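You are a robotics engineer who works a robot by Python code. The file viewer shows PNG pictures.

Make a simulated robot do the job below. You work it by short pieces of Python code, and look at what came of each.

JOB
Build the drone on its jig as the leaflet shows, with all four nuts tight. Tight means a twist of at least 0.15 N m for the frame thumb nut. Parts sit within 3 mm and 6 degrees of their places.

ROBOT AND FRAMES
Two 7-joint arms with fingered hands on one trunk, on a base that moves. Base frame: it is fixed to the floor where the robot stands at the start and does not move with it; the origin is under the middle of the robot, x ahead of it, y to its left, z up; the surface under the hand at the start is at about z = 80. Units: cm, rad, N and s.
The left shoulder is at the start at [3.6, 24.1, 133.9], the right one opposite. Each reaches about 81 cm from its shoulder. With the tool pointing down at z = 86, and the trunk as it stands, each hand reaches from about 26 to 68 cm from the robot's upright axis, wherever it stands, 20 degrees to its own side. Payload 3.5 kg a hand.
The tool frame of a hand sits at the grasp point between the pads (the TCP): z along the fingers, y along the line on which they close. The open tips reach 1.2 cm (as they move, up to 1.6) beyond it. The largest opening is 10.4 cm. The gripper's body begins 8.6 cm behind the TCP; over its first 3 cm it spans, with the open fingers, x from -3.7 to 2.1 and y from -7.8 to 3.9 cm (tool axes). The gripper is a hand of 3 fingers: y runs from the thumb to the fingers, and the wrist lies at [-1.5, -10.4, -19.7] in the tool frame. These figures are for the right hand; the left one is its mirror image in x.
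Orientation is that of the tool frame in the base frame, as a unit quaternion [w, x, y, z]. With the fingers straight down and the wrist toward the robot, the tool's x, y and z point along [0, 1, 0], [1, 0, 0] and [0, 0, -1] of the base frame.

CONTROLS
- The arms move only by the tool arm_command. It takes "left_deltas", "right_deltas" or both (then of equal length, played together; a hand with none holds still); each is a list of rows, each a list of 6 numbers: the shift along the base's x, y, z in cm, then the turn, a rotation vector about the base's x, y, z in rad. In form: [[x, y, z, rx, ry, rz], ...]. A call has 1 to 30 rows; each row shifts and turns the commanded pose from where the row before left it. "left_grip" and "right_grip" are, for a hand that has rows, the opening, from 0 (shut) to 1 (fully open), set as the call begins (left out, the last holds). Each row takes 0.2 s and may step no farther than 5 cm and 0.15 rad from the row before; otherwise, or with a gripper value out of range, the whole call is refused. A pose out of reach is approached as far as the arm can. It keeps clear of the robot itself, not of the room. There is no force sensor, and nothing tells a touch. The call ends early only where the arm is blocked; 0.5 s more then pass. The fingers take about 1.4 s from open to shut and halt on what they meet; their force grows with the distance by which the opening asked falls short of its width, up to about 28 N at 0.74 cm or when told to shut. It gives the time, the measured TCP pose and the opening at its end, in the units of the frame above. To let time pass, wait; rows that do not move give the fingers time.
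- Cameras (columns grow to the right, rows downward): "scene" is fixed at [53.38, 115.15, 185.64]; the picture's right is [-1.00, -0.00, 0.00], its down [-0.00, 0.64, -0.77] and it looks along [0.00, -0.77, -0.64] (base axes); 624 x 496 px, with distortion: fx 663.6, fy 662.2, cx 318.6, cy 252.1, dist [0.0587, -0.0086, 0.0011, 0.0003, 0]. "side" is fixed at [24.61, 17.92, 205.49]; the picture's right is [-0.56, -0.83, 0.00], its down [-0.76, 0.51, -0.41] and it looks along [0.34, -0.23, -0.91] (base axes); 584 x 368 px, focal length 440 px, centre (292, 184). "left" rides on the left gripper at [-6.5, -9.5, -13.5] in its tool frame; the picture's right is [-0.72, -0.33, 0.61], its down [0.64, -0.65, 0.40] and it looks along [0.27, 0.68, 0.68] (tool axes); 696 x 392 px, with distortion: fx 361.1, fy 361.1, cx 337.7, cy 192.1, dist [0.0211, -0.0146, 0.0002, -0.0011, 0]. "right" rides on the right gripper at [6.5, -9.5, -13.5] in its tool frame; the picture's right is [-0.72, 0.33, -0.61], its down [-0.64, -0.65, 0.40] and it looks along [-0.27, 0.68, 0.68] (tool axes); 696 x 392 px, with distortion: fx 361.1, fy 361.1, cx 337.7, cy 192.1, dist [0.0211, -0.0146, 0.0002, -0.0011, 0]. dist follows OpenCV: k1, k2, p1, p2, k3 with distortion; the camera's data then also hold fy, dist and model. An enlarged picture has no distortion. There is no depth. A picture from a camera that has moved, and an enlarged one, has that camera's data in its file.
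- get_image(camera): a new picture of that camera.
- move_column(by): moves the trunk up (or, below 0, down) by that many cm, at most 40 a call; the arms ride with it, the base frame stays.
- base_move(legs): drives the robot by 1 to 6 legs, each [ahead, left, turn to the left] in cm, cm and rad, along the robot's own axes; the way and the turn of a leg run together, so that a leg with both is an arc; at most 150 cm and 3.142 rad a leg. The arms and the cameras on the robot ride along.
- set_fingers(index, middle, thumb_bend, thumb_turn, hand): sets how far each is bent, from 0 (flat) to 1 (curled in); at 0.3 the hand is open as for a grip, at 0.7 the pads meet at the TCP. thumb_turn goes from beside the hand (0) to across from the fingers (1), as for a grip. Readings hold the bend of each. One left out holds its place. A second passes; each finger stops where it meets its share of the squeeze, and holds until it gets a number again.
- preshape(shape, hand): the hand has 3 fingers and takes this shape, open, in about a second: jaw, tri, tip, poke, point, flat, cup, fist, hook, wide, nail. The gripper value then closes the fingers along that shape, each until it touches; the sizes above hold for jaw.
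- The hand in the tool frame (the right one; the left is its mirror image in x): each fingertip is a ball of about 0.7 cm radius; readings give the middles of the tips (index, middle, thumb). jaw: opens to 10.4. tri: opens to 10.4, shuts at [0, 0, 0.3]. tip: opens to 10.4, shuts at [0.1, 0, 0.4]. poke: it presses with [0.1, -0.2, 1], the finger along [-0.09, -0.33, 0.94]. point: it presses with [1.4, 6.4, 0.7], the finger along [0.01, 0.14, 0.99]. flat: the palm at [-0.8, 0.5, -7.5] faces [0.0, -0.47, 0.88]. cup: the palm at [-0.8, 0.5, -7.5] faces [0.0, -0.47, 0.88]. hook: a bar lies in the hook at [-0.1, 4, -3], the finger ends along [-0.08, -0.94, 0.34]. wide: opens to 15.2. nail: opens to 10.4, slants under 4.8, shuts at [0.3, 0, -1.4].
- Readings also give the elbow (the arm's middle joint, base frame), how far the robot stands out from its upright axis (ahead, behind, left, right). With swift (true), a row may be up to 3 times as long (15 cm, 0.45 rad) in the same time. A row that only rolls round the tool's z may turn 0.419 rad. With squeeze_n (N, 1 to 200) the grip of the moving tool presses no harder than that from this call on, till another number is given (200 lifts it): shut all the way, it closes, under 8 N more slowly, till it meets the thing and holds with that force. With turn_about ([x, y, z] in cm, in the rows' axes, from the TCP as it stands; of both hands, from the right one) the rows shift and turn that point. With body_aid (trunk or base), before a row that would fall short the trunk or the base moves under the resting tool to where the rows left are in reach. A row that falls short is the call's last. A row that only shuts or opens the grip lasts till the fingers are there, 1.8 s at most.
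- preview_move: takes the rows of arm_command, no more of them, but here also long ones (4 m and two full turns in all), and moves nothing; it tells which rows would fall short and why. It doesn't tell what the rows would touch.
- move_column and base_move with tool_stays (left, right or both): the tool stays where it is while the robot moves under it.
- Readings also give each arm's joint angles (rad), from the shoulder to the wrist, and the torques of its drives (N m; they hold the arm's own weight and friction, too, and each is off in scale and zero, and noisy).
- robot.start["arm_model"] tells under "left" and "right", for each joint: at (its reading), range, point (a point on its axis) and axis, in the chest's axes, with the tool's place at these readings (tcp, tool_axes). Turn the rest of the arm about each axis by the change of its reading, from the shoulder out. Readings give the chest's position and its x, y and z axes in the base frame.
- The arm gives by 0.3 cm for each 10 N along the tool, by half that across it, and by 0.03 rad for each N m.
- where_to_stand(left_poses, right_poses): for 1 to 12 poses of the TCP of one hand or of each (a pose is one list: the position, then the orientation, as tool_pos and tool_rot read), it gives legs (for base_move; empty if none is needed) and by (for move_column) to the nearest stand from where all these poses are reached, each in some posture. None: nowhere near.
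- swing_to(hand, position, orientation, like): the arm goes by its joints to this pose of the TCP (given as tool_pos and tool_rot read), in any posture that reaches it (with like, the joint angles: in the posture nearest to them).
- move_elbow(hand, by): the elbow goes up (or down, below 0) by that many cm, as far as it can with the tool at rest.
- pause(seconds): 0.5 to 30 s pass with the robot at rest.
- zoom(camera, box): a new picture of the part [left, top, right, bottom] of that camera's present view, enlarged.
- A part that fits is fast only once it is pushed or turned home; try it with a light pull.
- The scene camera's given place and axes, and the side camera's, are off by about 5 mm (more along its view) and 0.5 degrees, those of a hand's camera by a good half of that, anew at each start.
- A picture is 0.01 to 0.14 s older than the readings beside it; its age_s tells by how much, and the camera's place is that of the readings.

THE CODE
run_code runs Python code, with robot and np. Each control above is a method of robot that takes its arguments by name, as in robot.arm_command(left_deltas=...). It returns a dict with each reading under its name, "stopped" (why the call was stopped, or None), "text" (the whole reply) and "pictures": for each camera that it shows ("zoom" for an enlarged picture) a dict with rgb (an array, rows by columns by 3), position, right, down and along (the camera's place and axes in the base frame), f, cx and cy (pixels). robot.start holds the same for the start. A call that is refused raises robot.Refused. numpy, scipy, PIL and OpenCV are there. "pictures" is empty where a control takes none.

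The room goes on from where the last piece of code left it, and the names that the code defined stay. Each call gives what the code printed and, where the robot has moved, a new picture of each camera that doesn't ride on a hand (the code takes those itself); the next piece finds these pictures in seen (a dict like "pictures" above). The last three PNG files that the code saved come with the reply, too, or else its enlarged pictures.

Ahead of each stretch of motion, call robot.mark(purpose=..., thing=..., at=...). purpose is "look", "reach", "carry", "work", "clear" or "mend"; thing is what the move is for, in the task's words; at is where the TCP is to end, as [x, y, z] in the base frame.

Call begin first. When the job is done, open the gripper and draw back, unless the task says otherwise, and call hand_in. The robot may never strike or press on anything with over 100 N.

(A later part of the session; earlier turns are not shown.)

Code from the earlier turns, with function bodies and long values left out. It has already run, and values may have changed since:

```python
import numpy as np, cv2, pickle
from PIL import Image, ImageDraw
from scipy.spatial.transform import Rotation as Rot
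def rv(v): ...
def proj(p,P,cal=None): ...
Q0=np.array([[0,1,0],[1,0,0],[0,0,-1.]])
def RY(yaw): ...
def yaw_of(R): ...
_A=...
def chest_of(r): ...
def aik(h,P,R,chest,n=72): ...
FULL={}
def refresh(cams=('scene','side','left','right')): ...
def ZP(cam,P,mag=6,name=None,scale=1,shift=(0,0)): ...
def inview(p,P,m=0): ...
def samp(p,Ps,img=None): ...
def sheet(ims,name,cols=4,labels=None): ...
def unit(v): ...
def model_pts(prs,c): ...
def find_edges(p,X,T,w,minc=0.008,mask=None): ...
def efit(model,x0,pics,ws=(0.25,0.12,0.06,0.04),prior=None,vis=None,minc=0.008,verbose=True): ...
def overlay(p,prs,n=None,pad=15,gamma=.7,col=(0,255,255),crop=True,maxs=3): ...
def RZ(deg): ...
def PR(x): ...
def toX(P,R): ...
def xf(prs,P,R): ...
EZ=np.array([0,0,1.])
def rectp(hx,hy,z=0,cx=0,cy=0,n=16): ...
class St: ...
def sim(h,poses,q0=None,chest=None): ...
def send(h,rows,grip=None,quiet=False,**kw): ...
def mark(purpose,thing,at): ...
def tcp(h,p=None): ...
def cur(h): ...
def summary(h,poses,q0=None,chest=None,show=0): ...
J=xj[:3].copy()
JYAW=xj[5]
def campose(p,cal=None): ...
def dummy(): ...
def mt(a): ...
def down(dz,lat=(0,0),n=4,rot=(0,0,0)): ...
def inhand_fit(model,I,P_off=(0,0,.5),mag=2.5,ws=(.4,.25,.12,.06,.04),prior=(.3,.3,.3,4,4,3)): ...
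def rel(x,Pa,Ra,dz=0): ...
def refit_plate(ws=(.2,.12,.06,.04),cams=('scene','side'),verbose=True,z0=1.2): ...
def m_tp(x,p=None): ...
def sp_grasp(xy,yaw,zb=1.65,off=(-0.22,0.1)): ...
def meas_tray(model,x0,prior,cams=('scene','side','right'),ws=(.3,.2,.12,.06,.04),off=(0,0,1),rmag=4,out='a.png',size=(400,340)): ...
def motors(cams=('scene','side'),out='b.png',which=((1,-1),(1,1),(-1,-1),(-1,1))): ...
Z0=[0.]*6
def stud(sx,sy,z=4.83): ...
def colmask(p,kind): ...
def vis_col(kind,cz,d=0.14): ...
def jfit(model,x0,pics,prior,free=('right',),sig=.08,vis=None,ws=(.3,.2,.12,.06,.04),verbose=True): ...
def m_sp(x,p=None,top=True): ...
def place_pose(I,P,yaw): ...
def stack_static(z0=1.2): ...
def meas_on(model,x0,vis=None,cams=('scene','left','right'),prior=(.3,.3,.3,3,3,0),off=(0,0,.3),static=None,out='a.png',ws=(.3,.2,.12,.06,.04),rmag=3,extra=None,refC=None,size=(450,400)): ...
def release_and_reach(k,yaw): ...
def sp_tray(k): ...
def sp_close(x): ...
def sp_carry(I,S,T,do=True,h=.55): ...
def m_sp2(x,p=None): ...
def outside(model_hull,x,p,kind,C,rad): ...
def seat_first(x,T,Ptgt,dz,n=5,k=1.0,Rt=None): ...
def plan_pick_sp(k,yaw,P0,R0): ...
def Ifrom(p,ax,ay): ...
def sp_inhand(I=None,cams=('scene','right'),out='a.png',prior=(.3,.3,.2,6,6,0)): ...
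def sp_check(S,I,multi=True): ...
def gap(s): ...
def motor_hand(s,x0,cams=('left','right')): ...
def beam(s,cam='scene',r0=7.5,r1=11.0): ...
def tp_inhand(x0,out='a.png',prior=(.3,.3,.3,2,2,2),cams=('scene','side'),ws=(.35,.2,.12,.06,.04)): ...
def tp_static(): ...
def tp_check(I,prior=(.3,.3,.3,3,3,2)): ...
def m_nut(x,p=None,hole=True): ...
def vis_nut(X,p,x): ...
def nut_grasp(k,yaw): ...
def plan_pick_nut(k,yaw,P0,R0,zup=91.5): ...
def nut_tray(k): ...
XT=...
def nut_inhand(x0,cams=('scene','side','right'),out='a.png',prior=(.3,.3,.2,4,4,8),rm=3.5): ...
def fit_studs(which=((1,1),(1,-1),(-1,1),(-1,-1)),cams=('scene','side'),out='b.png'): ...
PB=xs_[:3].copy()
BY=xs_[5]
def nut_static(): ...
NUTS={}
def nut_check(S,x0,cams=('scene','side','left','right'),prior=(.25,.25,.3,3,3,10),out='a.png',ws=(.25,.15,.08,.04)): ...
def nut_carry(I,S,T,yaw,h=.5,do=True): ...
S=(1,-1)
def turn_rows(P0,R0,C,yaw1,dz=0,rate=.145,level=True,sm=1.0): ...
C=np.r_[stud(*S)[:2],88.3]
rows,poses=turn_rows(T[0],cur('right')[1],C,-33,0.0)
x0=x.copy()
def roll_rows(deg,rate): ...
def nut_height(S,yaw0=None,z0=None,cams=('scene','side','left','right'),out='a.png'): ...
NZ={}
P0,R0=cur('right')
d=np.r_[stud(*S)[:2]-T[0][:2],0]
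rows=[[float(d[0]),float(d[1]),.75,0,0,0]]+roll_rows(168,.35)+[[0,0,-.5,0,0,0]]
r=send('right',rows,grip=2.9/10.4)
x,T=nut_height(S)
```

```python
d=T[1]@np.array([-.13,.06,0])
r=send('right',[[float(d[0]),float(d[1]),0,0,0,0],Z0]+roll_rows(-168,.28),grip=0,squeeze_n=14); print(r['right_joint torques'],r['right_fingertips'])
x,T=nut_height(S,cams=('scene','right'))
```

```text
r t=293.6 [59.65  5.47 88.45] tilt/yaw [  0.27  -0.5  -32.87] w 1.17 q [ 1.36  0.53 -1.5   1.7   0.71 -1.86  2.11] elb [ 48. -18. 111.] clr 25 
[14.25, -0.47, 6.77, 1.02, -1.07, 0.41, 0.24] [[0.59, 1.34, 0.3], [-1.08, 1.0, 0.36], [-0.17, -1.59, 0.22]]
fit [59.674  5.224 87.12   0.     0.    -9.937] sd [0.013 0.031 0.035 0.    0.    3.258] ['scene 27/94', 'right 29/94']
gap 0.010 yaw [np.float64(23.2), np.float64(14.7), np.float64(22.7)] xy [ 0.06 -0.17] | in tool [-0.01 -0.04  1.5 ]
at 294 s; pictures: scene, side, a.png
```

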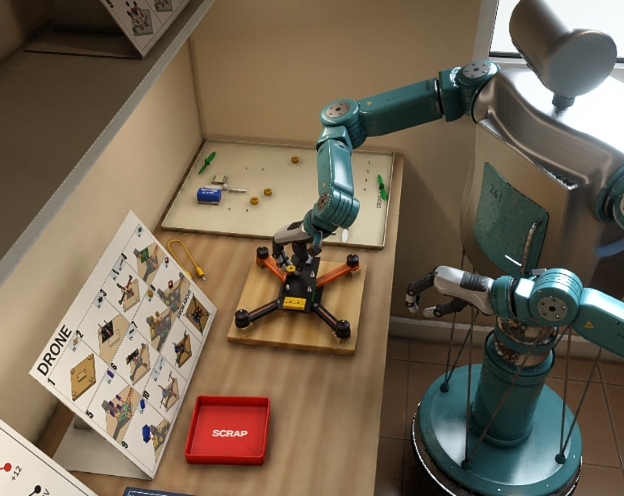

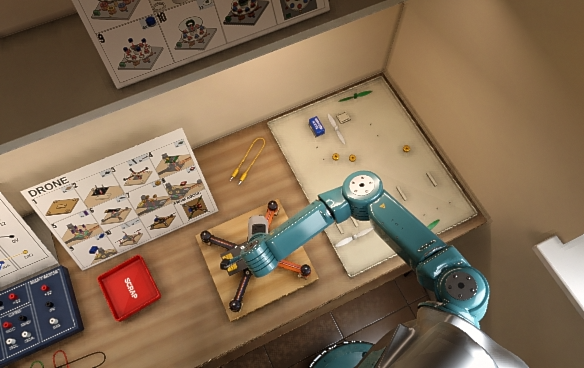

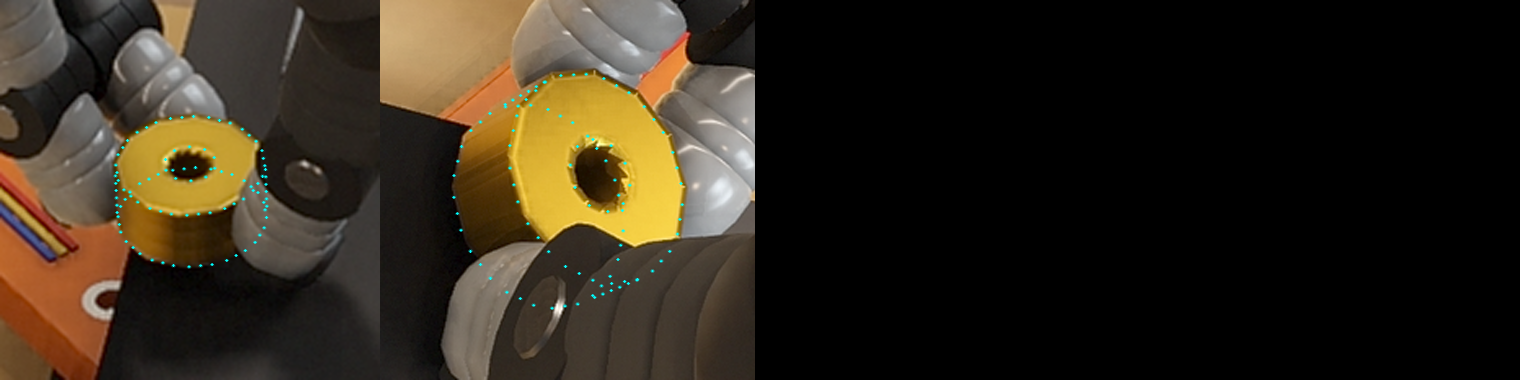

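```python
def frame_now(cams=('scene','side'),out='b.png'):
    global XT,PB,BY
    refresh(cams); pics=[ZP(c,PB+[0,0,3.6]) for c in cams]
    XT=efit(m_tp,XT,pics,ws=(.2,.12,.06,.04),prior=[.1,.1,.1,1,1,1])
    which=[s for s in((1,1),(1,-1),(-1,1),(-1,-1)) if s not in NUTS]
    def m(x,p=None):
        P,R=PR(x); o=[]
        for a,b in which: o+=[('cyl',(a*2.4,b*2.4,3.85),(a*2.4,b*2.4,4.6),.24,8),('dome',(a*2.4,b*2.4,4.59),EZ,.24,8)]
        q=rectp(4.8,4.8); return xf(o+[q[1],q[3]],P,R)
    x=efit(m,np.r_[PB[:2],83.46,0,0,BY],pics,ws=(.15,.08,.04),prior=[.1,.1,0,0,0,.7]); print('plate',(x-np.r_[J+[0,0,.3],0,0,JYAW]).round(2)); PB=x[:3].copy(); BY=x[5]
    if out: sheet([overlay(p,m(x)+m_tp(XT),(700,560)) for p in pics],out,2)
NUTS[S]=1; frame_now()
def nut_z(S,cam='scene'):
    refresh((cam,)); x0=np.r_[stud(*S)[:2],NZ.get(S,87.3),0,0,0]; p=ZP(cam,x0[:3]+[0,0,.7]); o=[]
    for y in(0,10,20):
        x0[5]=y; o.append(efit(m_nut,x0,[p],ws=(.2,.1,.05,.03),prior=(.05,0,.2,0,0,10),vis=vis_nut,verbose=False))
    print('gap',[round(x[2]-XT[2],3) for x in o],'yaw',[round(x[5]%30,1) for x in o],'dx %.2f'%(o[0][0]-stud(*S)[0])); NZ[S]=o[0][2]; return o[0],p
x,p=nut_z(S); sheet([overlay(p,m_nut(x),(500,500),pad=45,maxs=4)],'a.png',1)
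```

```text
fit [57.652  8.144 87.112 -0.425  0.085 -8.278] sd [0.004 0.008 0.01  0.062 0.144 0.051] ['scene 172/256', 'side 92/256']
fit [57.646  8.164 83.46   0.     0.    -7.971] sd [0.005 0.009 0.    0.    0.    0.112] ['scene 76/104', 'side 42/104']
plate [0.03 0.07 0.02 0.   0.   0.38]
gap [np.float64(0.197), np.float64(0.194), np.float64(0.197)] yaw [np.float64(27.8), np.float64(18.0), np.float64(20.5)] dx -0.01
at 294 s; pictures: b.png, a.png
```

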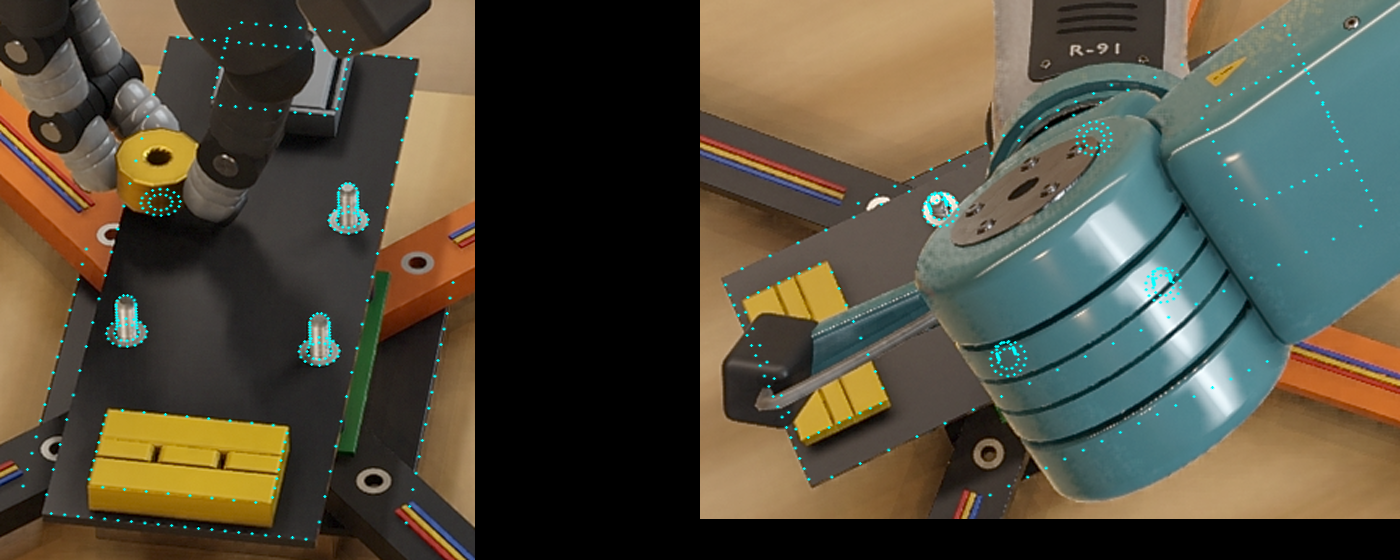

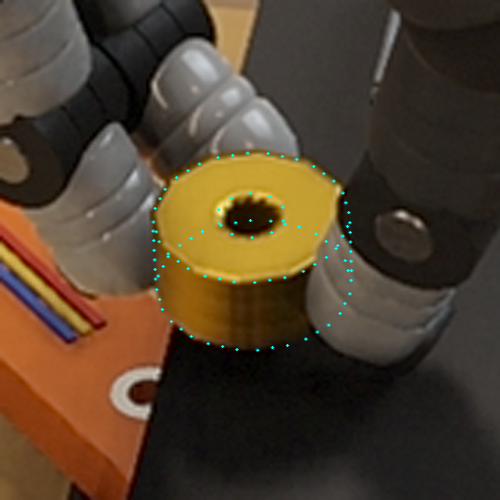

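```python
ch=chest_of(St.r); rg=_A['right'][5]; q_now=np.array(St.r['right_joint angles'])
for S_ in((1,-1),(1,1),(-1,1),(-1,-1)):
    P=stud(*S_,5.0); qs,E,dd=aik('right',P,RY(-33),ch,n=72)
    for q,e in zip(qs,E):
        if np.abs(q-q_now).max()<1.0 and 110<e[2]<128 and q[5]<0:
            out=[]
            for yy in(np.arange(-33,230,6),np.arange(-33,-200,-6)):
                s=sim('right',[(P,RY(y)) for y in yy],q); m=np.minimum(s[:,:7]-rg[:,0],rg[:,1]-s[:,:7]).min(1); ok=(s[:,10]<1e-3)&(m>.1)&(s[:,3]>.85)
                n=len(ok) if ok.all() else max(np.argmin(ok),2); out.append((int(yy[n-1]),s[n-1,[1,3,5,6]].round(1).tolist(),round(float(np.abs(np.diff(s[:n,:7],axis=0)).max()/np.radians(6)),1)))
            print(S_,e.round(0),out)
```

```text
(1, -1) [ 48. -11. 127.] [(-27, [0.3, 1.7, -1.2, 2.4], 0.6), (-99, [0.1, 1.0, -1.7, 2.9], 0.7)]
(1, -1) [ 48. -12. 126.] [(-3, [0.4, 1.9, -1.0, 2.2], 0.6), (-99, [0.1, 1.0, -1.7, 2.9], 0.7)]
(1, -1) [ 49. -13. 125.] [(21, [0.6, 1.9, -0.8, 1.9], 0.8), (-93, [0.2, 1.0, -1.7, 2.9], 0.7)]
(1, -1) [ 49. -14. 123.] [(39, [0.7, 1.9, -0.6, 1.5], 1.0), (-93, [0.2, 1.0, -1.8, 2.9], 0.7)]
(1, -1) [ 49. -15. 122.] [(45, [0.7, 1.9, -0.5, 1.3], 1.1), (-93, [0.2, 1.0, -1.8, 2.9], 0.7)]
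(1, -1) [ 49. -15. 120.] [(57, [0.7, 1.8, -0.3, 0.9], 1.5), (-93, [0.2, 1.0, -1.9, 2.9], 0.7)]
(1, -1) [ 49. -16. 119.] [(63, [0.8, 1.8, -0.3, 0.6], 2.2), (-81, [0.3, 1.2, -1.9, 2.8], 0.7)]
(1, -1) [ 49. -17. 117.] [(147, [0.5, 0.9, -1.4, -1.9], 3.3), (-69, [0.3, 1.3, -1.9, 2.6], 0.6)]
(1, -1) [ 49. -17. 115.] [(147, [0.5, 0.9, -1.5, -1.9], 2.8), (-57, [0.4, 1.5, -1.9, 2.5], 0.6)]
(1, -1) [ 49. -17. 114.] [(147, [0.5, 0.9, -1.5, -1.9], 2.5), (-45, [0.5, 1.6, -1.9, 2.3], 0.6)]
(1, -1) [ 48. -18. 112.] [(147, [0.5, 0.9, -1.5, -1.8], 2.3), (-39, [0.5, 1.6, -1.9, 2.2], 0.7)]
(1, -1) [ 48. -18. 110.] [(147, [0.5, 0.9, -1.5, -1.8], 2.2), (-39, [0.5, 1.6, -1.9, 2.2], 0.7)]
(1, 1) [ 46.  -5. 127.] [(-27, [0.1, 1.5, -1.1, 2.4], 0.6), (-39, [0.1, 1.4, -1.2, 2.4], 0.6)]
(1, 1) [ 47.  -6. 126.] [(-21, [0.2, 1.6, -1.1, 2.3], 0.6), (-81, [-0.0, 0.9, -1.6, 2.6], 0.9)]
(1, 1) [ 47.  -7. 125.] [(9, [0.3, 1.8, -0.9, 2.0], 0.6), (-81, [-0.0, 0.9, -1.7, 2.7], 0.9)]
(1, 1) [ 48.  -8. 124.] [(33, [0.5, 1.8, -0.6, 1.7], 0.9), (-81, [0.0, 0.9, -1.7, 2.7], 0.9)]
(1, 1) [ 48.  -9. 123.] [(45, [0.5, 1.8, -0.5, 1.4], 1.0), (-81, [0.0, 0.9, -1.7, 2.7], 0.9)]
(1, 1) [ 48. -10. 121.] [(51, [0.6, 1.7, -0.4, 1.2], 1.2), (-81, [0.0, 0.9, -1.8, 2.7], 0.9)]
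(1, 1) [ 48. -11. 120.] [(57, [0.6, 1.7, -0.4, 0.9], 1.6), (-81, [0.1, 0.9, -1.8, 2.7], 0.9)]
(1, 1) [ 49. -11. 119.] [(129, [0.5, 0.9, -1.2, -1.6], 3.8), (-81, [0.1, 0.9, -1.9, 2.7], 0.9)]
(1, 1) [ 49. -12. 117.] [(129, [0.5, 0.9, -1.2, -1.6], 3.2), (-75, [0.1, 1.0, -1.9, 2.6], 0.8)]
(1, 1) [ 49. -12. 116.] [(129, [0.5, 0.9, -1.3, -1.6], 2.8), (-63, [0.2, 1.1, -1.9, 2.5], 0.7)]
(1, 1) [ 48. -13. 114.] [(129, [0.5, 0.9, -1.3, -1.5], 2.6), (-57, [0.2, 1.2, -1.9, 2.4], 0.7)]
(1, 1) [ 48. -13. 113.] [(129, [0.5, 0.9, -1.3, -1.5], 2.4), (-45, [0.3, 1.4, -1.9, 2.3], 0.6)]
(1, 1) [ 48. -13. 111.] [(129, [0.5, 0.9, -1.3, -1.5], 2.2), (-39, [0.3, 1.4, -1.9, 2.2], 0.6)]
(-1, 1) [ 45.  -5. 128.] [(-27, [0.1, 1.7, -1.2, 2.5], 0.6), (-87, [-0.1, 1.0, -1.6, 2.9], 0.7)]
(-1, 1) [ 46.  -6. 127.] [(-3, [0.2, 1.9, -1.1, 2.3], 0.7), (-87, [-0.0, 1.0, -1.7, 2.9], 0.7)]
(-1, 1) [ 47.  -7. 125.] [(15, [0.3, 1.9, -0.9, 2.1], 0.6), (-87, [0.0, 1.0, -1.7, 2.9], 0.7)]
(-1, 1) [ 47.  -8. 124.] [(33, [0.5, 1.9, -0.8, 1.9], 0.8), (-81, [0.0, 1.1, -1.7, 2.9], 0.7)]
(-1, 1) [ 48.  -9. 123.] [(51, [0.5, 1.9, -0.5, 1.5], 1.0), (-81, [0.1, 1.1, -1.8, 2.9], 0.7)]
(-1, 1) [ 48.  -9. 121.] [(57, [0.6, 1.9, -0.4, 1.3], 1.1), (-81, [0.1, 1.1, -1.8, 2.9], 0.7)]
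(-1, 1) [ 48. -10. 120.] [(63, [0.6, 1.8, -0.4, 1.1], 1.2), (-81, [0.1, 1.1, -1.9, 2.9], 0.7)]
(-1, 1) [ 48. -11. 118.] [(159, [0.3, 0.9, -1.5, -1.9], 4.9), (-69, [0.2, 1.3, -1.9, 2.7], 0.6)]
(-1, 1) [ 48. -11. 117.] [(159, [0.3, 0.9, -1.5, -1.9], 4.6), (-57, [0.2, 1.4, -1.9, 2.6], 0.6)]
(-1, 1) [ 48. -12. 115.] [(159, [0.4, 0.9, -1.5, -1.9], 3.3), (-45, [0.3, 1.5, -1.9, 2.5], 0.6)]
(-1, 1) [ 48. -12. 114.] [(159, [0.4, 0.9, -1.5, -1.9], 2.8), (-39, [0.3, 1.6, -1.9, 2.4], 0.6)]
(-1, 1) [ 48. -12. 112.] [(159, [0.4, 0.9, -1.5, -1.9], 2.5), (-39, [0.3, 1.6, -1.9, 2.3], 0.6)]
(-1, 1) [ 47. -13. 110.] [(-27, [0.4, 1.7, -1.9, 2.1], 0.6), (-39, [0.3, 1.6, -1.9, 2.3], 1.1)]
(-1, -1) [ 47. -10. 127.] [(-15, [0.3, 1.9, -1.2, 2.5], 0.7), (-75, [0.2, 1.4, -1.6, 2.9], 0.6)]
(-1, -1) [ 48. -11. 126.] [(3, [0.4, 2.0, -1.1, 2.3], 0.7), (-69, [0.2, 1.5, -1.6, 2.9], 0.6)]
(-1, -1) [ 48. -12. 124.] [(21, [0.6, 2.1, -0.9, 2.0], 0.7), (-69, [0.2, 1.5, -1.7, 2.9], 0.6)]
(-1, -1) [ 49. -13. 123.] [(39, [0.7, 2.1, -0.7, 1.7], 0.9), (-69, [0.3, 1.5, -1.7, 2.9], 0.6)]
(-1, -1) [ 49. -14. 121.] [(51, [0.7, 2.0, -0.6, 1.4], 1.0), (-69, [0.3, 1.5, -1.8, 2.9], 0.6)]
(-1, -1) [ 49. -15. 120.] [(57, [0.8, 2.0, -0.5, 1.2], 1.1), (-75, [0.3, 1.4, -1.9, 2.9], 0.6)]
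(-1, -1) [ 49. -15. 118.] [(63, [0.8, 2.0, -0.4, 0.9], 1.4), (-63, [0.3, 1.6, -1.9, 2.8], 0.6)]
(-1, -1) [ 49. -16. 116.] [(225, [0.2, 0.9, -1.8, -2.8], 4.6), (-51, [0.4, 1.7, -1.9, 2.6], 0.6)]
(-1, -1) [ 49. -16. 115.] [(225, [0.2, 0.9, -1.8, -2.8], 3.2), (-39, [0.5, 1.8, -1.9, 2.4], 0.7)]
(-1, -1) [ 48. -17. 113.] [(225, [0.2, 0.9, -1.9, -2.8], 2.7), (-39, [0.5, 1.8, -1.9, 2.4], 0.7)]
(-1, -1) [ 48. -17. 111.] [(-27, [0.5, 1.9, -1.9, 2.2], 0.7), (-39, [0.5, 1.8, -1.9, 2.4], 1.2)]
at 294 s; pictures: none, as the robot has not moved
```

```python
YHI={(1,-1):145,(1,1):130,(-1,1):150,(-1,-1):150}; YLO=-35
SLOG=[]
def back(S,lat=(0,0),dz=0,lift=.7,op=3.0):
    y=yaw_of(cur('right')[1]); rows=[[float(lat[0]),float(lat[1]),lift,0,0,0]]+roll_rows(YHI[S]-y,.36)+[[0,0,float(dz-lift),0,0,0]]
    r=send('right',rows,grip=op/10.4,quiet=True); SLOG.append(('open',S,r)); return r
def fwd(S,sq=14,lat=(0,0),rate=.28,y1=None):
    y=yaw_of(cur('right')[1]); r=send('right',[[float(lat[0]),float(lat[1]),0,0,0,0],Z0]+roll_rows((YLO if y1 is None else y1)-y,rate),grip=0,squeeze_n=sq,quiet=True); SLOG.append(('shut',S,r)); return r
def tell(S,r):
    P,R=cur('right'); print('t %.1f'%r['time_s'],'tcp-stud',(P-np.r_[stud(*S)[:2],XT[2]]).round(2),'ang',toX(P,R@Q0.T)[3:].round(1),'w',r['right_width'],'elb %.0f q6 %.2f'%(r['right_elbow'][2],r['right_joint angles'][5]),'tq',r['right_joint torques'][4:],r['stopped'] or '')
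def nut_tool(S):
    """the nut as the hand camera sees it: place in the tool frame, and the turn of its faces against the hand"""
    refresh(('right',)); T=tcp('right',FULL['right']); x0=np.r_[T[0]+T[1]@[-.1,0,1.3],0,0,0]; p=ZP('right',x0[:3]+[0,0,.8],3.5); o=[]
    x0=efit(m_nut,x0,[p],ws=(.35,.2,.1,.05),prior=(.25,.25,.15,0,0,10),vis=vis_nut,verbose=False)
    for y in(0,10,20):
        x0[5]=y; xx=efit(m_nut,x0,[p],ws=(.08,.05,.03),prior=(.1,.1,.1,1,1,10),vis=vis_nut,verbose=False)
        X,Tn=model_pts(m_nut(xx,p),campose(p)[1]); e,nn,ok,sc=find_edges(p,X,Tn,.05); ok&=vis_nut(X,p,xx); res=((proj(p,X)-e)*nn).sum(1)[ok]/sc[ok]; o.append((np.exp(-(res/.012)**2).sum(),xx))
    x=max(o,key=lambda c:c[0])[1]; t=T[1].T@(x[:3]-T[0]); print('   in tool',t.round(2),'faces: world %.1f hand %.1f'%(x[5]%30,(x[5]-yaw_of(T[1]))%30),[round(c[0]) for c in o]); return x,t,overlay(p,m_nut(x),(330,300),pad=40)
ims=[nut_tool(S)[2]]
for i in range(2):
    r=back(S,lat=(-.04,-.08) if i==0 else (0,0),dz=0.03 if i==0 else -.04); tell(S,r); ims.append(nut_tool(S)[2])
    frame_now(out=None); nut_z(S)
    r=fwd(S); tell(S,r); ims.append(nut_tool(S)[2])
sheet(ims,'a.png',5)
```

```text
in tool [-0.12  0.14  1.52] faces: world 25.3 hand 28.1 [27, 20, 28]
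t 296.4 tcp-stud [-0.16 -0.22  1.29] ang [  0.2  -1.2 145. ] w 2.79 elb 114 q6 -1.48 tq [0.52, -0.06, 0.09] 
   in tool [-0.13  0.    1.17] faces: world 25.3 hand 0.3 [40, 30, 40]
fit [57.636  8.146 87.088 -0.096 -0.113 -8.412] sd [0.004 0.006 0.008 0.058 0.136 0.042] ['scene 181/256', 'side 170/256']
fit [57.637  8.16  83.46   0.     0.    -8.067] sd [0.005 0.008 0.    0.    0.    0.104] ['scene 84/104', 'side 58/104']
plate [0.02 0.07 0.02 0.   0.   0.29]
gap [np.float64(0.235), np.float64(0.229), np.float64(0.233)] yaw [np.float64(26.0), np.float64(7.6), np.float64(25.3)] dx 0.01
t 300.4 tcp-stud [-0.08 -0.04  1.53] ang [  0.2  -1.3 -35.3] w 1.15 elb 111 q6 -1.89 tq [-0.71, -1.17, 0.06] 
   in tool [-0.3   0.22  1.6 ] faces: world 2.8 hand 8.1 [25, 25, 22]
t 303.3 tcp-stud [-0.23 -0.16  1.47] ang [  0.4  -1.3 145.2] w 2.85 elb 114 q6 -1.47 tq [0.52, -0.05, 0.08] 
   in tool [-0.01 -0.1   1.28] faces: world 3.0 hand 7.8 [41, 42, 30]
fit [57.597  8.059 87.09  -0.074 -0.107 -8.727] sd [0.004 0.006 0.008 0.057 0.137 0.042] ['scene 178/256', 'side 171/256']
fit [57.634  8.054 83.46   0.     0.    -8.706] sd [0.006 0.008 0.    0.    0.    0.123] ['scene 81/104', 'side 66/104']
plate [ 0.02 -0.04  0.02  0.    0.   -0.35]
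gap [np.float64(0.188), np.float64(0.191), np.float64(0.192)] yaw [np.float64(2.4), np.float64(3.6), np.float64(26.9)] dx 0.02
t 307.1 tcp-stud [-0.05  0.16  1.46] ang [  0.9  -1.2 -35.1] w 1.43 elb 111 q6 -1.87 tq [-0.73, 0.08, 0.18] 
   in tool [-0.02  0.12  1.62] faces: world 14.5 hand 19.6 [20, 24, 26]
at 307 s; pictures: scene, side, a.png
```

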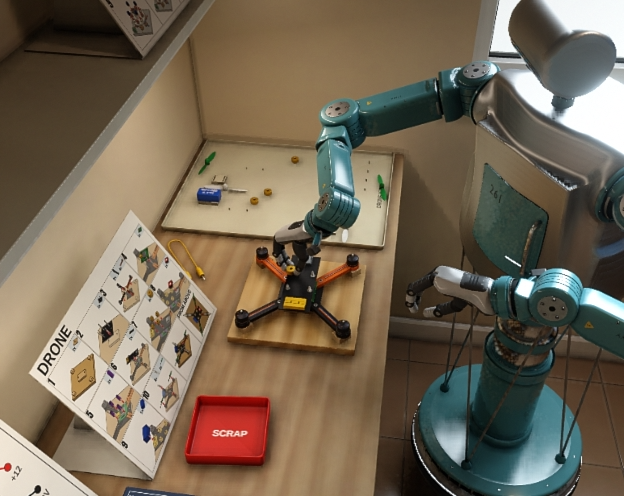

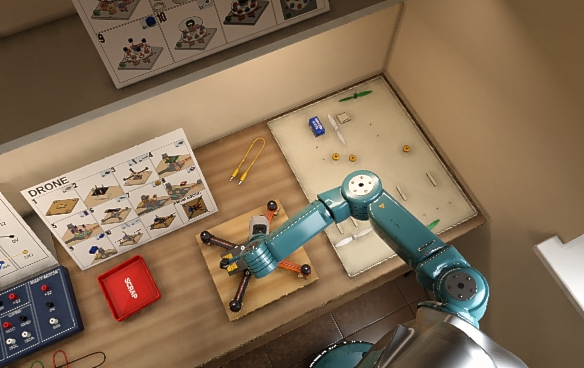

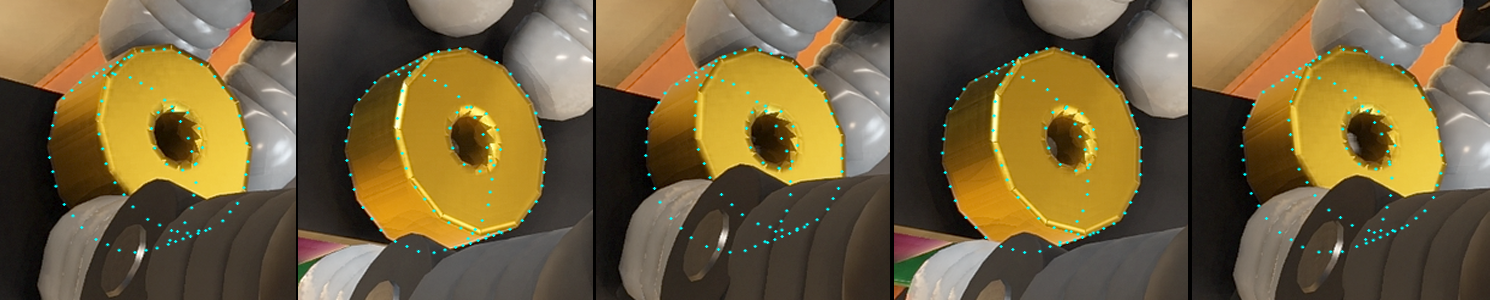

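```python
def roll_rows(deg,rate):
    a=np.radians(abs(deg)); n=int(np.ceil(a/rate+1)); w=np.ones(n); w[0]=w[-1]=.5; w*=a/w.sum()
    return [[0.,0.,0.,0.,0.,float(np.sign(deg)*k)] for k in w]
def back(S,lat=(0,0),dz=0,lift=.7,op=3.0,rot=(0,0)):
    y=yaw_of(cur('right')[1]); rows=[[float(lat[0]),float(lat[1]),lift,float(np.radians(rot[0])),float(np.radians(rot[1])),0]]+roll_rows(YHI[S]-y,.36)+[[0,0,float(dz-lift),0,0,0]]
    r=send('right',rows,grip=op/10.4,quiet=True); SLOG.append(('open',S,r)); return r
def fwd(S,sq=14,lat=(0,0),rate=.28,y1=None,dz=-.12):
    y=yaw_of(cur('right')[1]); r=send('right',[[float(lat[0]),float(lat[1]),0,0,0,0],[0,0,float(dz),0,0,0]]+roll_rows((YLO if y1 is None else y1)-y,rate),grip=0,squeeze_n=sq,quiet=True); SLOG.append(('shut',S,r)); return r
ims=[]
for i in range(3):
    r=back(S,dz=-.06 if i==0 else .08,rot=(-.35,1.2) if i==0 else (0,0)); tell(S,r); ims.append(nut_tool(S)[2])
    frame_now(out=None); x,p=nut_z(S)
    r=fwd(S); tell(S,r); ims.append(nut_tool(S)[2])
sheet(ims,'a.png',3)
```

```text
t 310.1 tcp-stud [-0.17 -0.11  1.46] ang [ -0.2   0.2 144.9] w 2.99 elb 113 q6 -1.52 tq [0.51, -0.09, 0.1] 
   in tool [-0.21 -0.02  1.2 ] faces: world 12.6 hand 17.7 [29, 39, 39]
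fit [57.583  8.115 87.097 -0.061 -0.037 -7.936] sd [0.004 0.006 0.008 0.062 0.145 0.04 ] ['scene 170/256', 'side 172/256']
fit [57.618  8.157 83.46   0.     0.    -7.698] sd [0.005 0.006 0.    0.    0.    0.095] ['scene 91/104', 'side 72/104']
plate [0.01 0.06 0.02 0.   0.   0.66]
gap [np.float64(0.139), np.float64(0.145), np.float64(0.146)] yaw [np.float64(8.4), np.float64(12.5), np.float64(14.9)] dx 0.01
t 314.4 tcp-stud [0.04 0.21 1.35] ang [  0.   -0.2 -35.3] w 1.47 elb 110 q6 -1.90 tq [-0.05, -1.24, -0.06] 
   in tool [-0.27  0.22  1.48] faces: world 14.3 hand 19.6 [19, 27, 26]
t 317.4 tcp-stud [-0.19 -0.29  1.28] ang [ -0.2   0.2 145.4] w 2.94 elb 113 q6 -1.52 tq [0.49, -0.07, 0.08] 
   in tool [-0.05 -0.05  1.15] faces: world 11.7 hand 16.2 [35, 37, 38]
fit [57.568  8.07  87.095 -0.006 -0.077 -8.926] sd [0.004 0.006 0.008 0.06  0.141 0.042] ['scene 176/256', 'side 169/256']
fit [57.606  8.061 83.46   0.     0.    -9.11 ] sd [0.005 0.007 0.    0.    0.    0.109] ['scene 87/104', 'side 70/104']
plate [-0.01 -0.03  0.02  0.    0.   -0.75]
gap [np.float64(0.108), np.float64(0.11), np.float64(0.11)] yaw [np.float64(10.5), np.float64(12.2), np.float64(12.9)] dx 0.00
t 321.2 tcp-stud [0.01 0.13 1.3 ] ang [  0.4  -0.2 -34.8] w 1.39 elb 111 q6 -1.87 tq [-0.99, 0.04, 0.22] 
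   in tool [-0.09  0.2   1.48] faces: world 23.2 hand 28.0 [23, 20, 24]
t 324.4 tcp-stud [-0.09 -0.03  1.26] ang [ -0.   -0.  144.7] w 3.01 elb 113 q6 -1.51 tq [0.66, -0.24, 0.0] 
   in tool [-0.21  0.03  1.21] faces: world 22.8 hand 28.1 [35, 30, 37]
fit [57.651  8.177 87.076 -0.137 -0.124 -8.159] sd [0.004 0.006 0.008 0.056 0.144 0.043] ['scene 166/256', 'side 171/256']
fit [57.611  8.168 83.46   0.     0.    -8.101] sd [0.005 0.008 0.    0.    0.    0.109] ['scene 83/104', 'side 65/104']
plate [-0.    0.08  0.02  0.    0.    0.25]
gap [np.float64(0.099), np.float64(0.095), np.float64(0.099)] yaw [np.float64(21.9), np.float64(13.1), np.float64(22.2)] dx 0.01
t 328.2 tcp-stud [0.13 0.01 1.24] ang [  0.1  -0.2 -35. ] w 1.56 elb 111 q6 -1.88 tq [-0.44, -0.78, 0.04] 
   in tool [-0.33  0.28  1.53] faces: world 5.0 hand 9.9 [24, 23, 21]
at 328 s; pictures: scene, side, a.png
```

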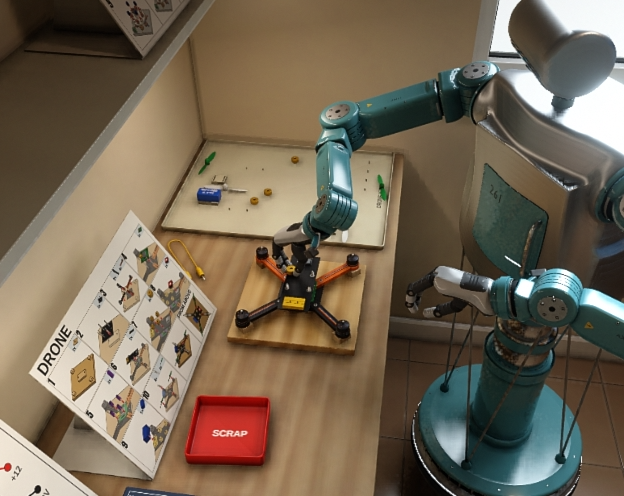

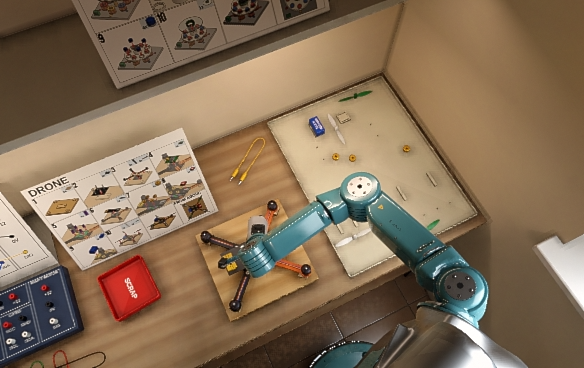

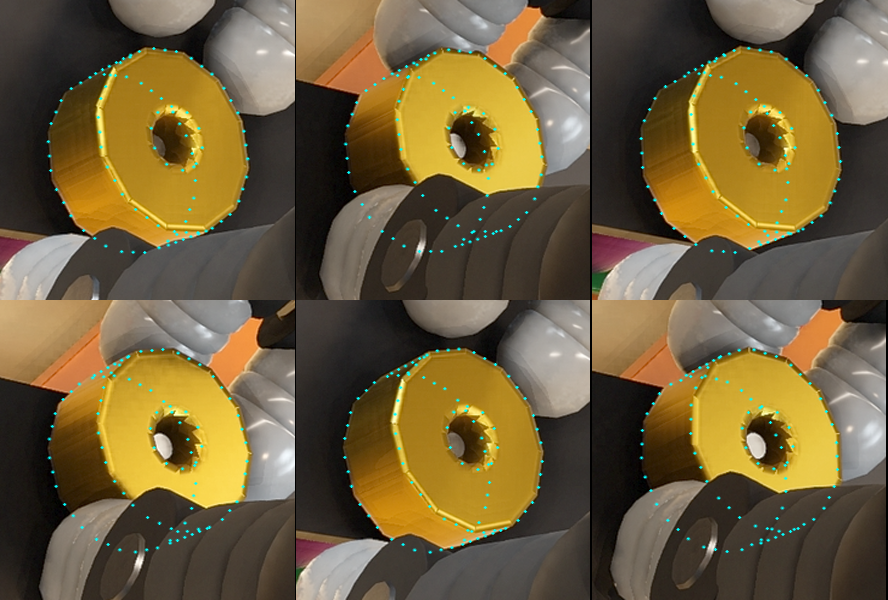

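```python
r=back(S,dz=.1); tell(S,r); im=nut_tool(S)[2]
frame_now(out=None); x,p=nut_z(S)
MOT=motors()
sheet([im,overlay(p,m_nut(x),(400,400),pad=45,maxs=4),cv2.resize(ZP('left',x[:3]+[0,0,.3])['rgb'],None,fx=1,fy=1)],'a.png',3)
```

```text
t 331.0 tcp-stud [-0.14 -0.29  1.3 ] ang [ -0.1   0.1 145.3] w 2.95 elb 113 q6 -1.52 tq [0.43, -0.14, 0.12] 
   in tool [-0.1  -0.07  1.18] faces: world 4.4 hand 9.2 [42, 42, 28]
fit [57.717  8.102 87.087 -0.076 -0.04  -8.813] sd [0.004 0.006 0.008 0.061 0.14  0.044] ['scene 177/256', 'side 167/256']
fit [57.624  8.154 83.46   0.     0.    -8.659] sd [0.006 0.009 0.    0.    0.    0.132] ['scene 65/104', 'side 55/104']
plate [ 0.01  0.06  0.02  0.    0.   -0.3 ]
gap [np.float64(0.135), np.float64(0.137), np.float64(0.138)] yaw [np.float64(4.3), np.float64(4.8), np.float64(20.2)] dx 0.00
(1, -1) [66.86 -3.72 84.36] vs jig: ccw 0.37 radial -0.01 | vs plate: ccw 0.41 radial 0.04
(1, 1) [69.68 16.97 84.36] vs jig: ccw -0.08 radial -0.03 | vs plate: ccw -0.04 radial -0.07
(-1, -1) [45.78 -1.1  84.36] vs jig: ccw 0.31 radial -0.02 | vs plate: ccw 0.43 radial 0.03
(-1, 1) [48.6  20.06 84.35] vs jig: ccw 0.08 radial -0.02 | vs plate: ccw 0.21 radial -0.06
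at 331 s; pictures: scene, side, b.png
```

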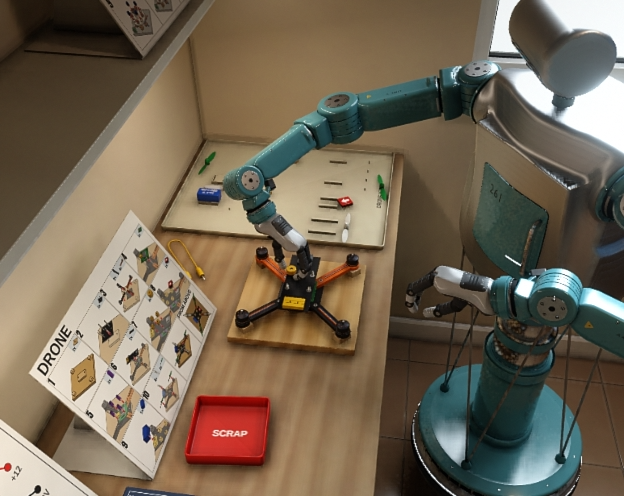

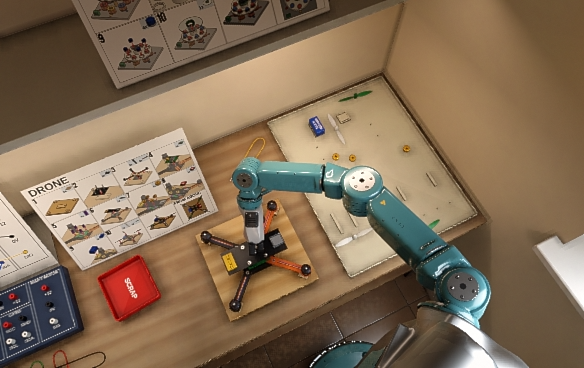

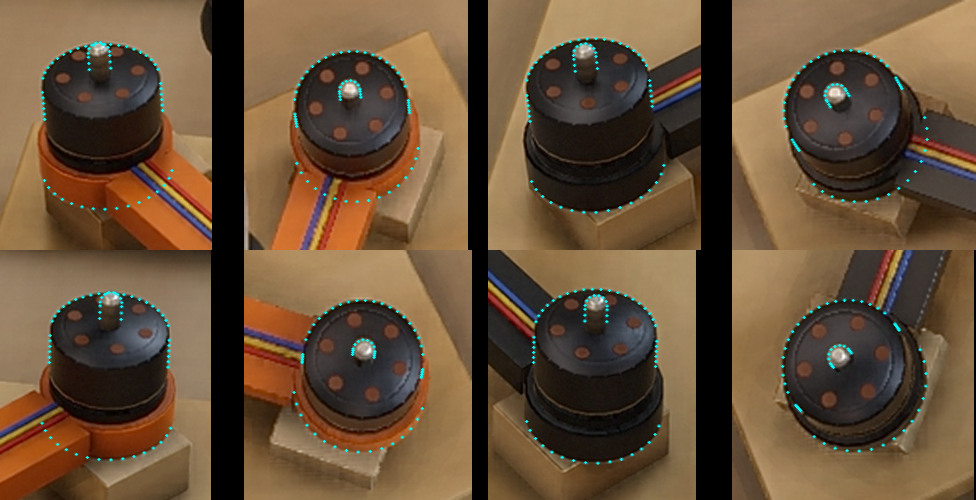

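```python
refresh(); C=np.r_[stud(*S)[:2],88.4]
ims=[]
for c,h in(('right',170),('side',40),('scene',50),('left',140)):
    p=ZP(c,C,6); u=proj(p,C).astype(int); a=p['rgb'][max(u[1]-h,0):u[1]+h,max(u[0]-h,0):u[0]+h]; ims.append(cv2.resize((255*(a/255.)**.7).astype(np.uint8),(400,400),interpolation=cv2.INTER_CUBIC))
sheet(ims,'a.png',4)
for a in(1,-1):
  for b in (1,-1):
    if (a,b)!=S:
        pics=[ZP(c,stud(a,b)) for c in('scene','side')]
        m=lambda x,p=None:[('cyl',x+[0,0,-.95],x+[0,0,-.25],.24,10),('circ',x,EZ,.15,10),('dome',x+[0,0,-.24],EZ,.24,8)]
        x=efit(m,stud(a,b),pics,ws=(.12,.06,.04),prior=[.1,.1,.05],verbose=False); print((a,b),(x-stud(a,b)).round(3))
```

```text
(1, 1) [ 0.009 -0.001  0.074]
(-1, 1) [0.008 0.013 0.069]
(-1, -1) [-0.01   0.008  0.029]
at 331 s; pictures: a.png
```

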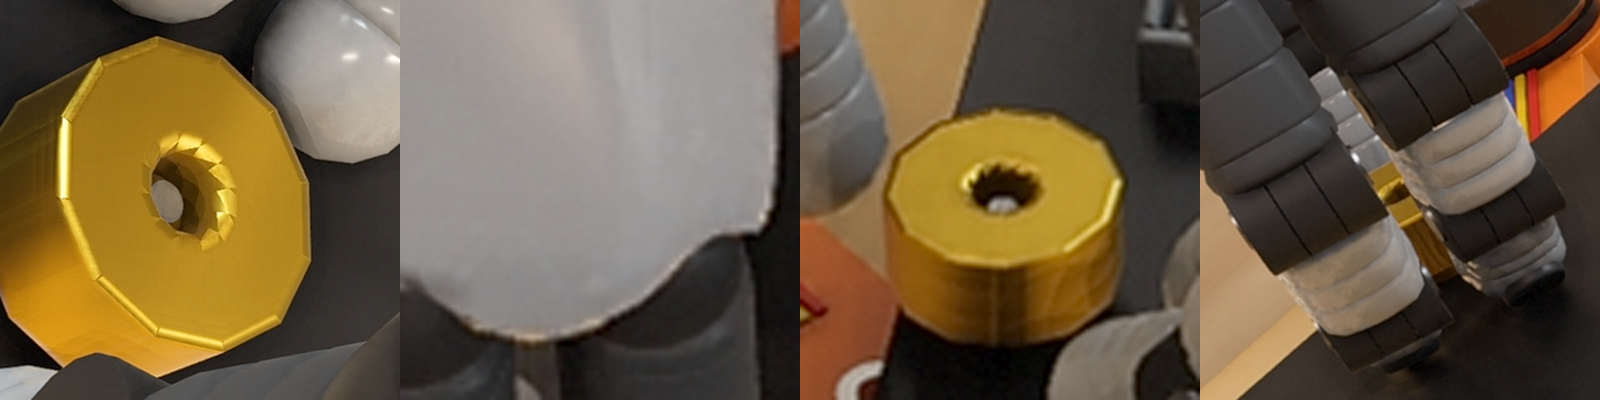

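```python
refresh(('right',)); Image.fromarray(FULL['right']['rgb']).save('c.png')
ims=[]
for s in((1,1),(-1,1),(-1,-1)):
    if inview(FULL['right'],stud(*s),10):
        p=ZP('right',stud(*s)-[0,0,.6],6)
        def m(x,p=None):
            B=np.array([x[0],x[1],87.085]); return [('cyl',B+[0,0,.1],B+[0,0,.95],.24,12),('circ',B+[0,0,x[2]],EZ,x[3],16),('near',B+[x[4],x[5],0],EZ,.495,16)]
        x=efit(m,np.r_[stud(*s)[:2],1.22,.15,0,0],[p],ws=(.2,.1,.05,.03),prior=[.2,.2,.1,.03,.06,.06]); ims.append(overlay(p,m(x),(400,400),pad=30))
def tip_depth(S,rt=.15,d0=.28):
    xn,t,_=nut_tool(S); p=ZP('right',xn[:3]+[0,0,1.2],6)
    xn=efit(m_nut,xn,[p],ws=(.06,.04,.03),prior=(.1,.1,.1,1,1,5),vis=vis_nut,verbose=False)
    P,R=PR(xn); c=campose(p)[1]; sc=p['f']/np.linalg.norm(c-P)
    g=p['rgb'].astype(float); grey=((g[...,2]>.72*g[...,0])&(g.sum(-1)>150)).astype(np.uint8)
    s=np.linspace(-.33,.33,133); X,Y=np.meshgrid(s,s); e=unit(np.r_[(P-c)[:2],0]); f=np.array([-e[1],e[0],0])
    im=samp(p,P+R@[0,0,1.4]+X[...,None]*e+Y[...,None]*f,grey.astype(np.float32))>.5; im&=(X**2+Y**2<.32**2)
    if im.sum()<20: print('   tip not seen'); return None,overlay(p,m_nut(xn),(400,400))
    far=np.percentile(X[im&(np.abs(Y-np.median(Y[im]))<.04)],98); el=np.arctan2(c[2]-P[2]-1.3,np.linalg.norm((c-P)[:2])); d=(rt-far)*np.tan(el)
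    print('   tip depth %.3f (far edge %.3f, width %.2f, side %.2f)'%(d,far,np.ptp(Y[im]),np.median(Y[im])))
    return d,overlay(p,[('circ',P+R@[0,0,1.4-d],EZ,rt,16)]+m_nut(xn),(400,400))
d,im=tip_depth(S); ims.append(im); sheet(ims,'a.png',4)
```

```text
fit [60.358 10.165  1.22   0.15   0.     0.   ] sd [0.4  0.4  0.2  0.06 0.12 0.12] ['right 0/56']
fit [55.523 10.888  1.251  0.195  0.126  0.056] sd [0.108 0.214 0.172 0.015 0.109 0.215] ['right 24/56']
fit [54.888  5.94   1.198  0.147  0.049  0.106] sd [0.112 0.147 0.169 0.006 0.112 0.147] ['right 55/56']
   in tool [-0.1  -0.07  1.18] faces: world 4.5 hand 9.2 [42, 42, 29]
   tip not seen
at 331 s; pictures: c.png, a.png
```

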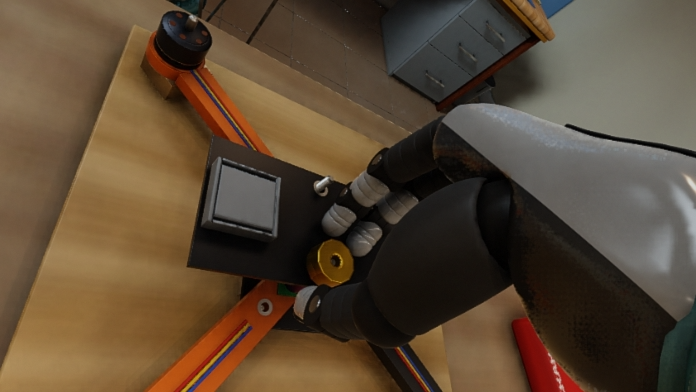

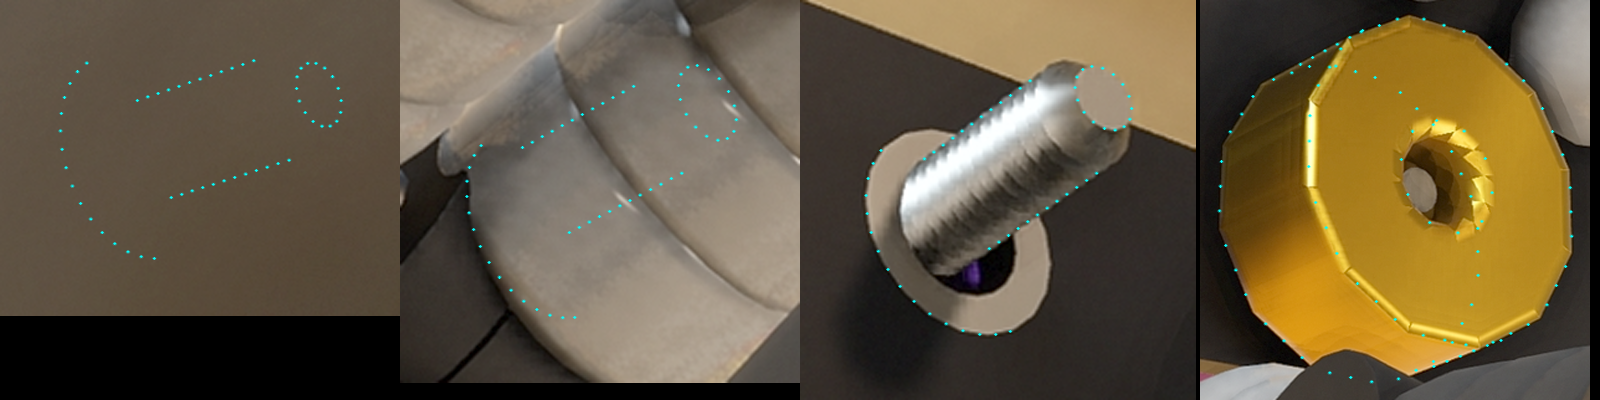

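```python
def tip_depth(S,rt=.147):
    xn,t,_=nut_tool(S); p=ZP('right',xn[:3]+[0,0,1.2],6)
    xn=efit(m_nut,xn,[p],ws=(.06,.04,.03),prior=(.1,.1,.1,1,1,5),vis=vis_nut,verbose=False)
    P,R=PR(xn); c=campose(p)[1]
    g=cv2.GaussianBlur(p['rgb'].astype(np.float32),(0,0),1); grey=((g[...,2]>.6*g[...,0])&(g[...,2]>18)).astype(np.uint8)
    s=np.linspace(-.33,.33,133); X,Y=np.meshgrid(s,s); e=unit(np.r_[(P-c)[:2],0]); f=np.array([-e[1],e[0],0])
    im=samp(p,P+R@[0,0,1.4]+X[...,None]*e+Y[...,None]*f,grey.astype(np.float32))>.5; im&=(X**2+Y**2<.32**2)
    if im.sum()<20: print('   tip not seen'); return None,t,overlay(p,m_nut(xn),(400,400))
    far=np.percentile(X[im&(np.abs(Y-np.median(Y[im]))<.04)],98); el=np.arctan2(c[2]-P[2]-1.3,np.linalg.norm((c-P)[:2])); d=(rt-far)*np.tan(el)
    print('   tip depth %.3f (far edge %.3f, width %.2f, side %.2f)'%(d,far,np.ptp(Y[im]),np.median(Y[im])))
    return d,t,overlay(p,[('circ',P+R@[0,0,1.4-d],EZ,rt,16)]+m_nut(xn),(400,400))
d,t,im=tip_depth(S); sheet([im],'a.png',1)
print([ (k,round(r['time_s'],1),r['right_joint torques']) for k,s,r in SLOG])
```

```text
in tool [-0.1  -0.07  1.18] faces: world 4.5 hand 9.3 [42, 42, 28]
   tip depth 0.324 (far edge -0.140, width 0.27, side -0.01)
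[('open', 296.4, [14.99, 1.09, 4.24, 0.84, 0.52, -0.06, 0.09]), ('shut', 300.4, [13.56, 1.4, 5.71, 0.78, -0.71, -1.17, 0.06]), ('open', 303.3, [15.18, 0.77, 4.51, 0.72, 0.52, -0.05, 0.08]), ('shut', 307.1, [13.27, -0.3, 5.86, 1.12, -0.73, 0.08, 0.18]), ('open', 310.1, [14.92, 1.01, 4.04, 0.94, 0.51, -0.09, 0.1]), ('shut', 314.4, [12.57, 1.27, 4.25, 1.08, -0.05, -1.24, -0.06]), ('open', 317.4, [14.83, 1.33, 4.01, 0.88, 0.49, -0.07, 0.08]), ('shut', 321.2, [13.95, -0.2, 6.03, 0.8, -0.99, 0.04, 0.22]), ('open', 324.4, [15.02, 0.47, 4.73, 0.65, 0.66, -0.24, 0.0]), ('shut', 328.2, [13.01, 1.14, 5.44, 0.62, -0.44, -0.78, 0.04]), ('open', 331.0, [14.93, 1.28, 3.88, 0.9, 0.43, -0.14, 0.12])]
at 331 s; pictures: a.png
```

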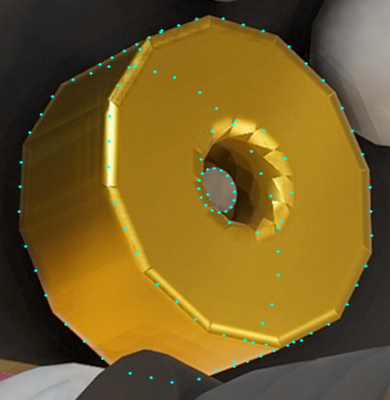

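```python
def fwd(S,sq=14,lat=(0,0),rate=.28,y1=None,dz=-.12,wait=0):
    y=yaw_of(cur('right')[1]); r=send('right',[[float(lat[0]),float(lat[1]),0,0,0,0],[0,0,float(dz),0,0,0]]+[Z0]*wait+roll_rows((YLO if y1 is None else y1)-y,rate),grip=0,squeeze_n=sq,quiet=True); SLOG.append(('shut',S,r)); return r
r=fwd(S,sq=5,wait=1); tell(S,r); d,t,im1=tip_depth(S)
r=back(S,dz=.08); tell(S,r); d,t,im2=tip_depth(S)
frame_now(out=None); x,p=nut_z(S); MOT=motors(out='z.png')
sheet([im1,im2],'a.png',2); dummy()
```

```text
t 335.2 tcp-stud [-0.01 -0.11  1.2 ] ang [ -0.   -0.3 -35.2] w 1.34 elb 110 q6 -1.90 tq [0.18, 0.02, 0.08] 
   in tool [-0.13 -0.03  1.39] faces: world 10.9 hand 16.1 [26, 26, 26]
   tip depth 0.246 (far edge -0.070, width 0.32, side 0.01)
t 338.1 tcp-stud [-0.05 -0.02  1.38] ang [ -0.    0.2 144.8] w 2.78 elb 113 q6 -1.51 tq [0.43, -0.08, 0.06] 
   in tool [-0.01 -0.01  1.24] faces: world 11.5 hand 16.7 [35, 38, 37]
   tip depth 0.295 (far edge -0.115, width 0.27, side 0.02)
fit [57.696  8.178 87.09   0.123  0.028 -9.038] sd [0.004 0.006 0.008 0.061 0.14  0.041] ['scene 179/256', 'side 164/256']
fit [57.602  8.128 83.46   0.     0.    -9.009] sd [0.006 0.007 0.    0.    0.    0.11 ] ['scene 86/104', 'side 66/104']
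plate [-0.01  0.04  0.02  0.    0.   -0.65]
gap [np.float64(-0.003), np.float64(-0.0), np.float64(-0.0)] yaw [np.float64(10.9), np.float64(11.6), np.float64(12.1)] dx 0.01
(1, -1) [66.81 -3.68 84.35] vs jig: ccw 0.35 radial -0.06 | vs plate: ccw 0.51 radial -0.03
(1, 1) [69.67 17.   84.37] vs jig: ccw -0.05 radial -0.01 | vs plate: ccw 0.09 radial -0.02
(-1, -1) [45.79 -1.07 84.36] vs jig: ccw 0.30 radial -0.04 | vs plate: ccw 0.50 radial -0.03
(-1, 1) [48.6  20.06 84.35] vs jig: ccw 0.09 radial -0.02 | vs plate: ccw 0.27 radial -0.05
at 338 s; pictures: scene, side, a.png, z.png
```

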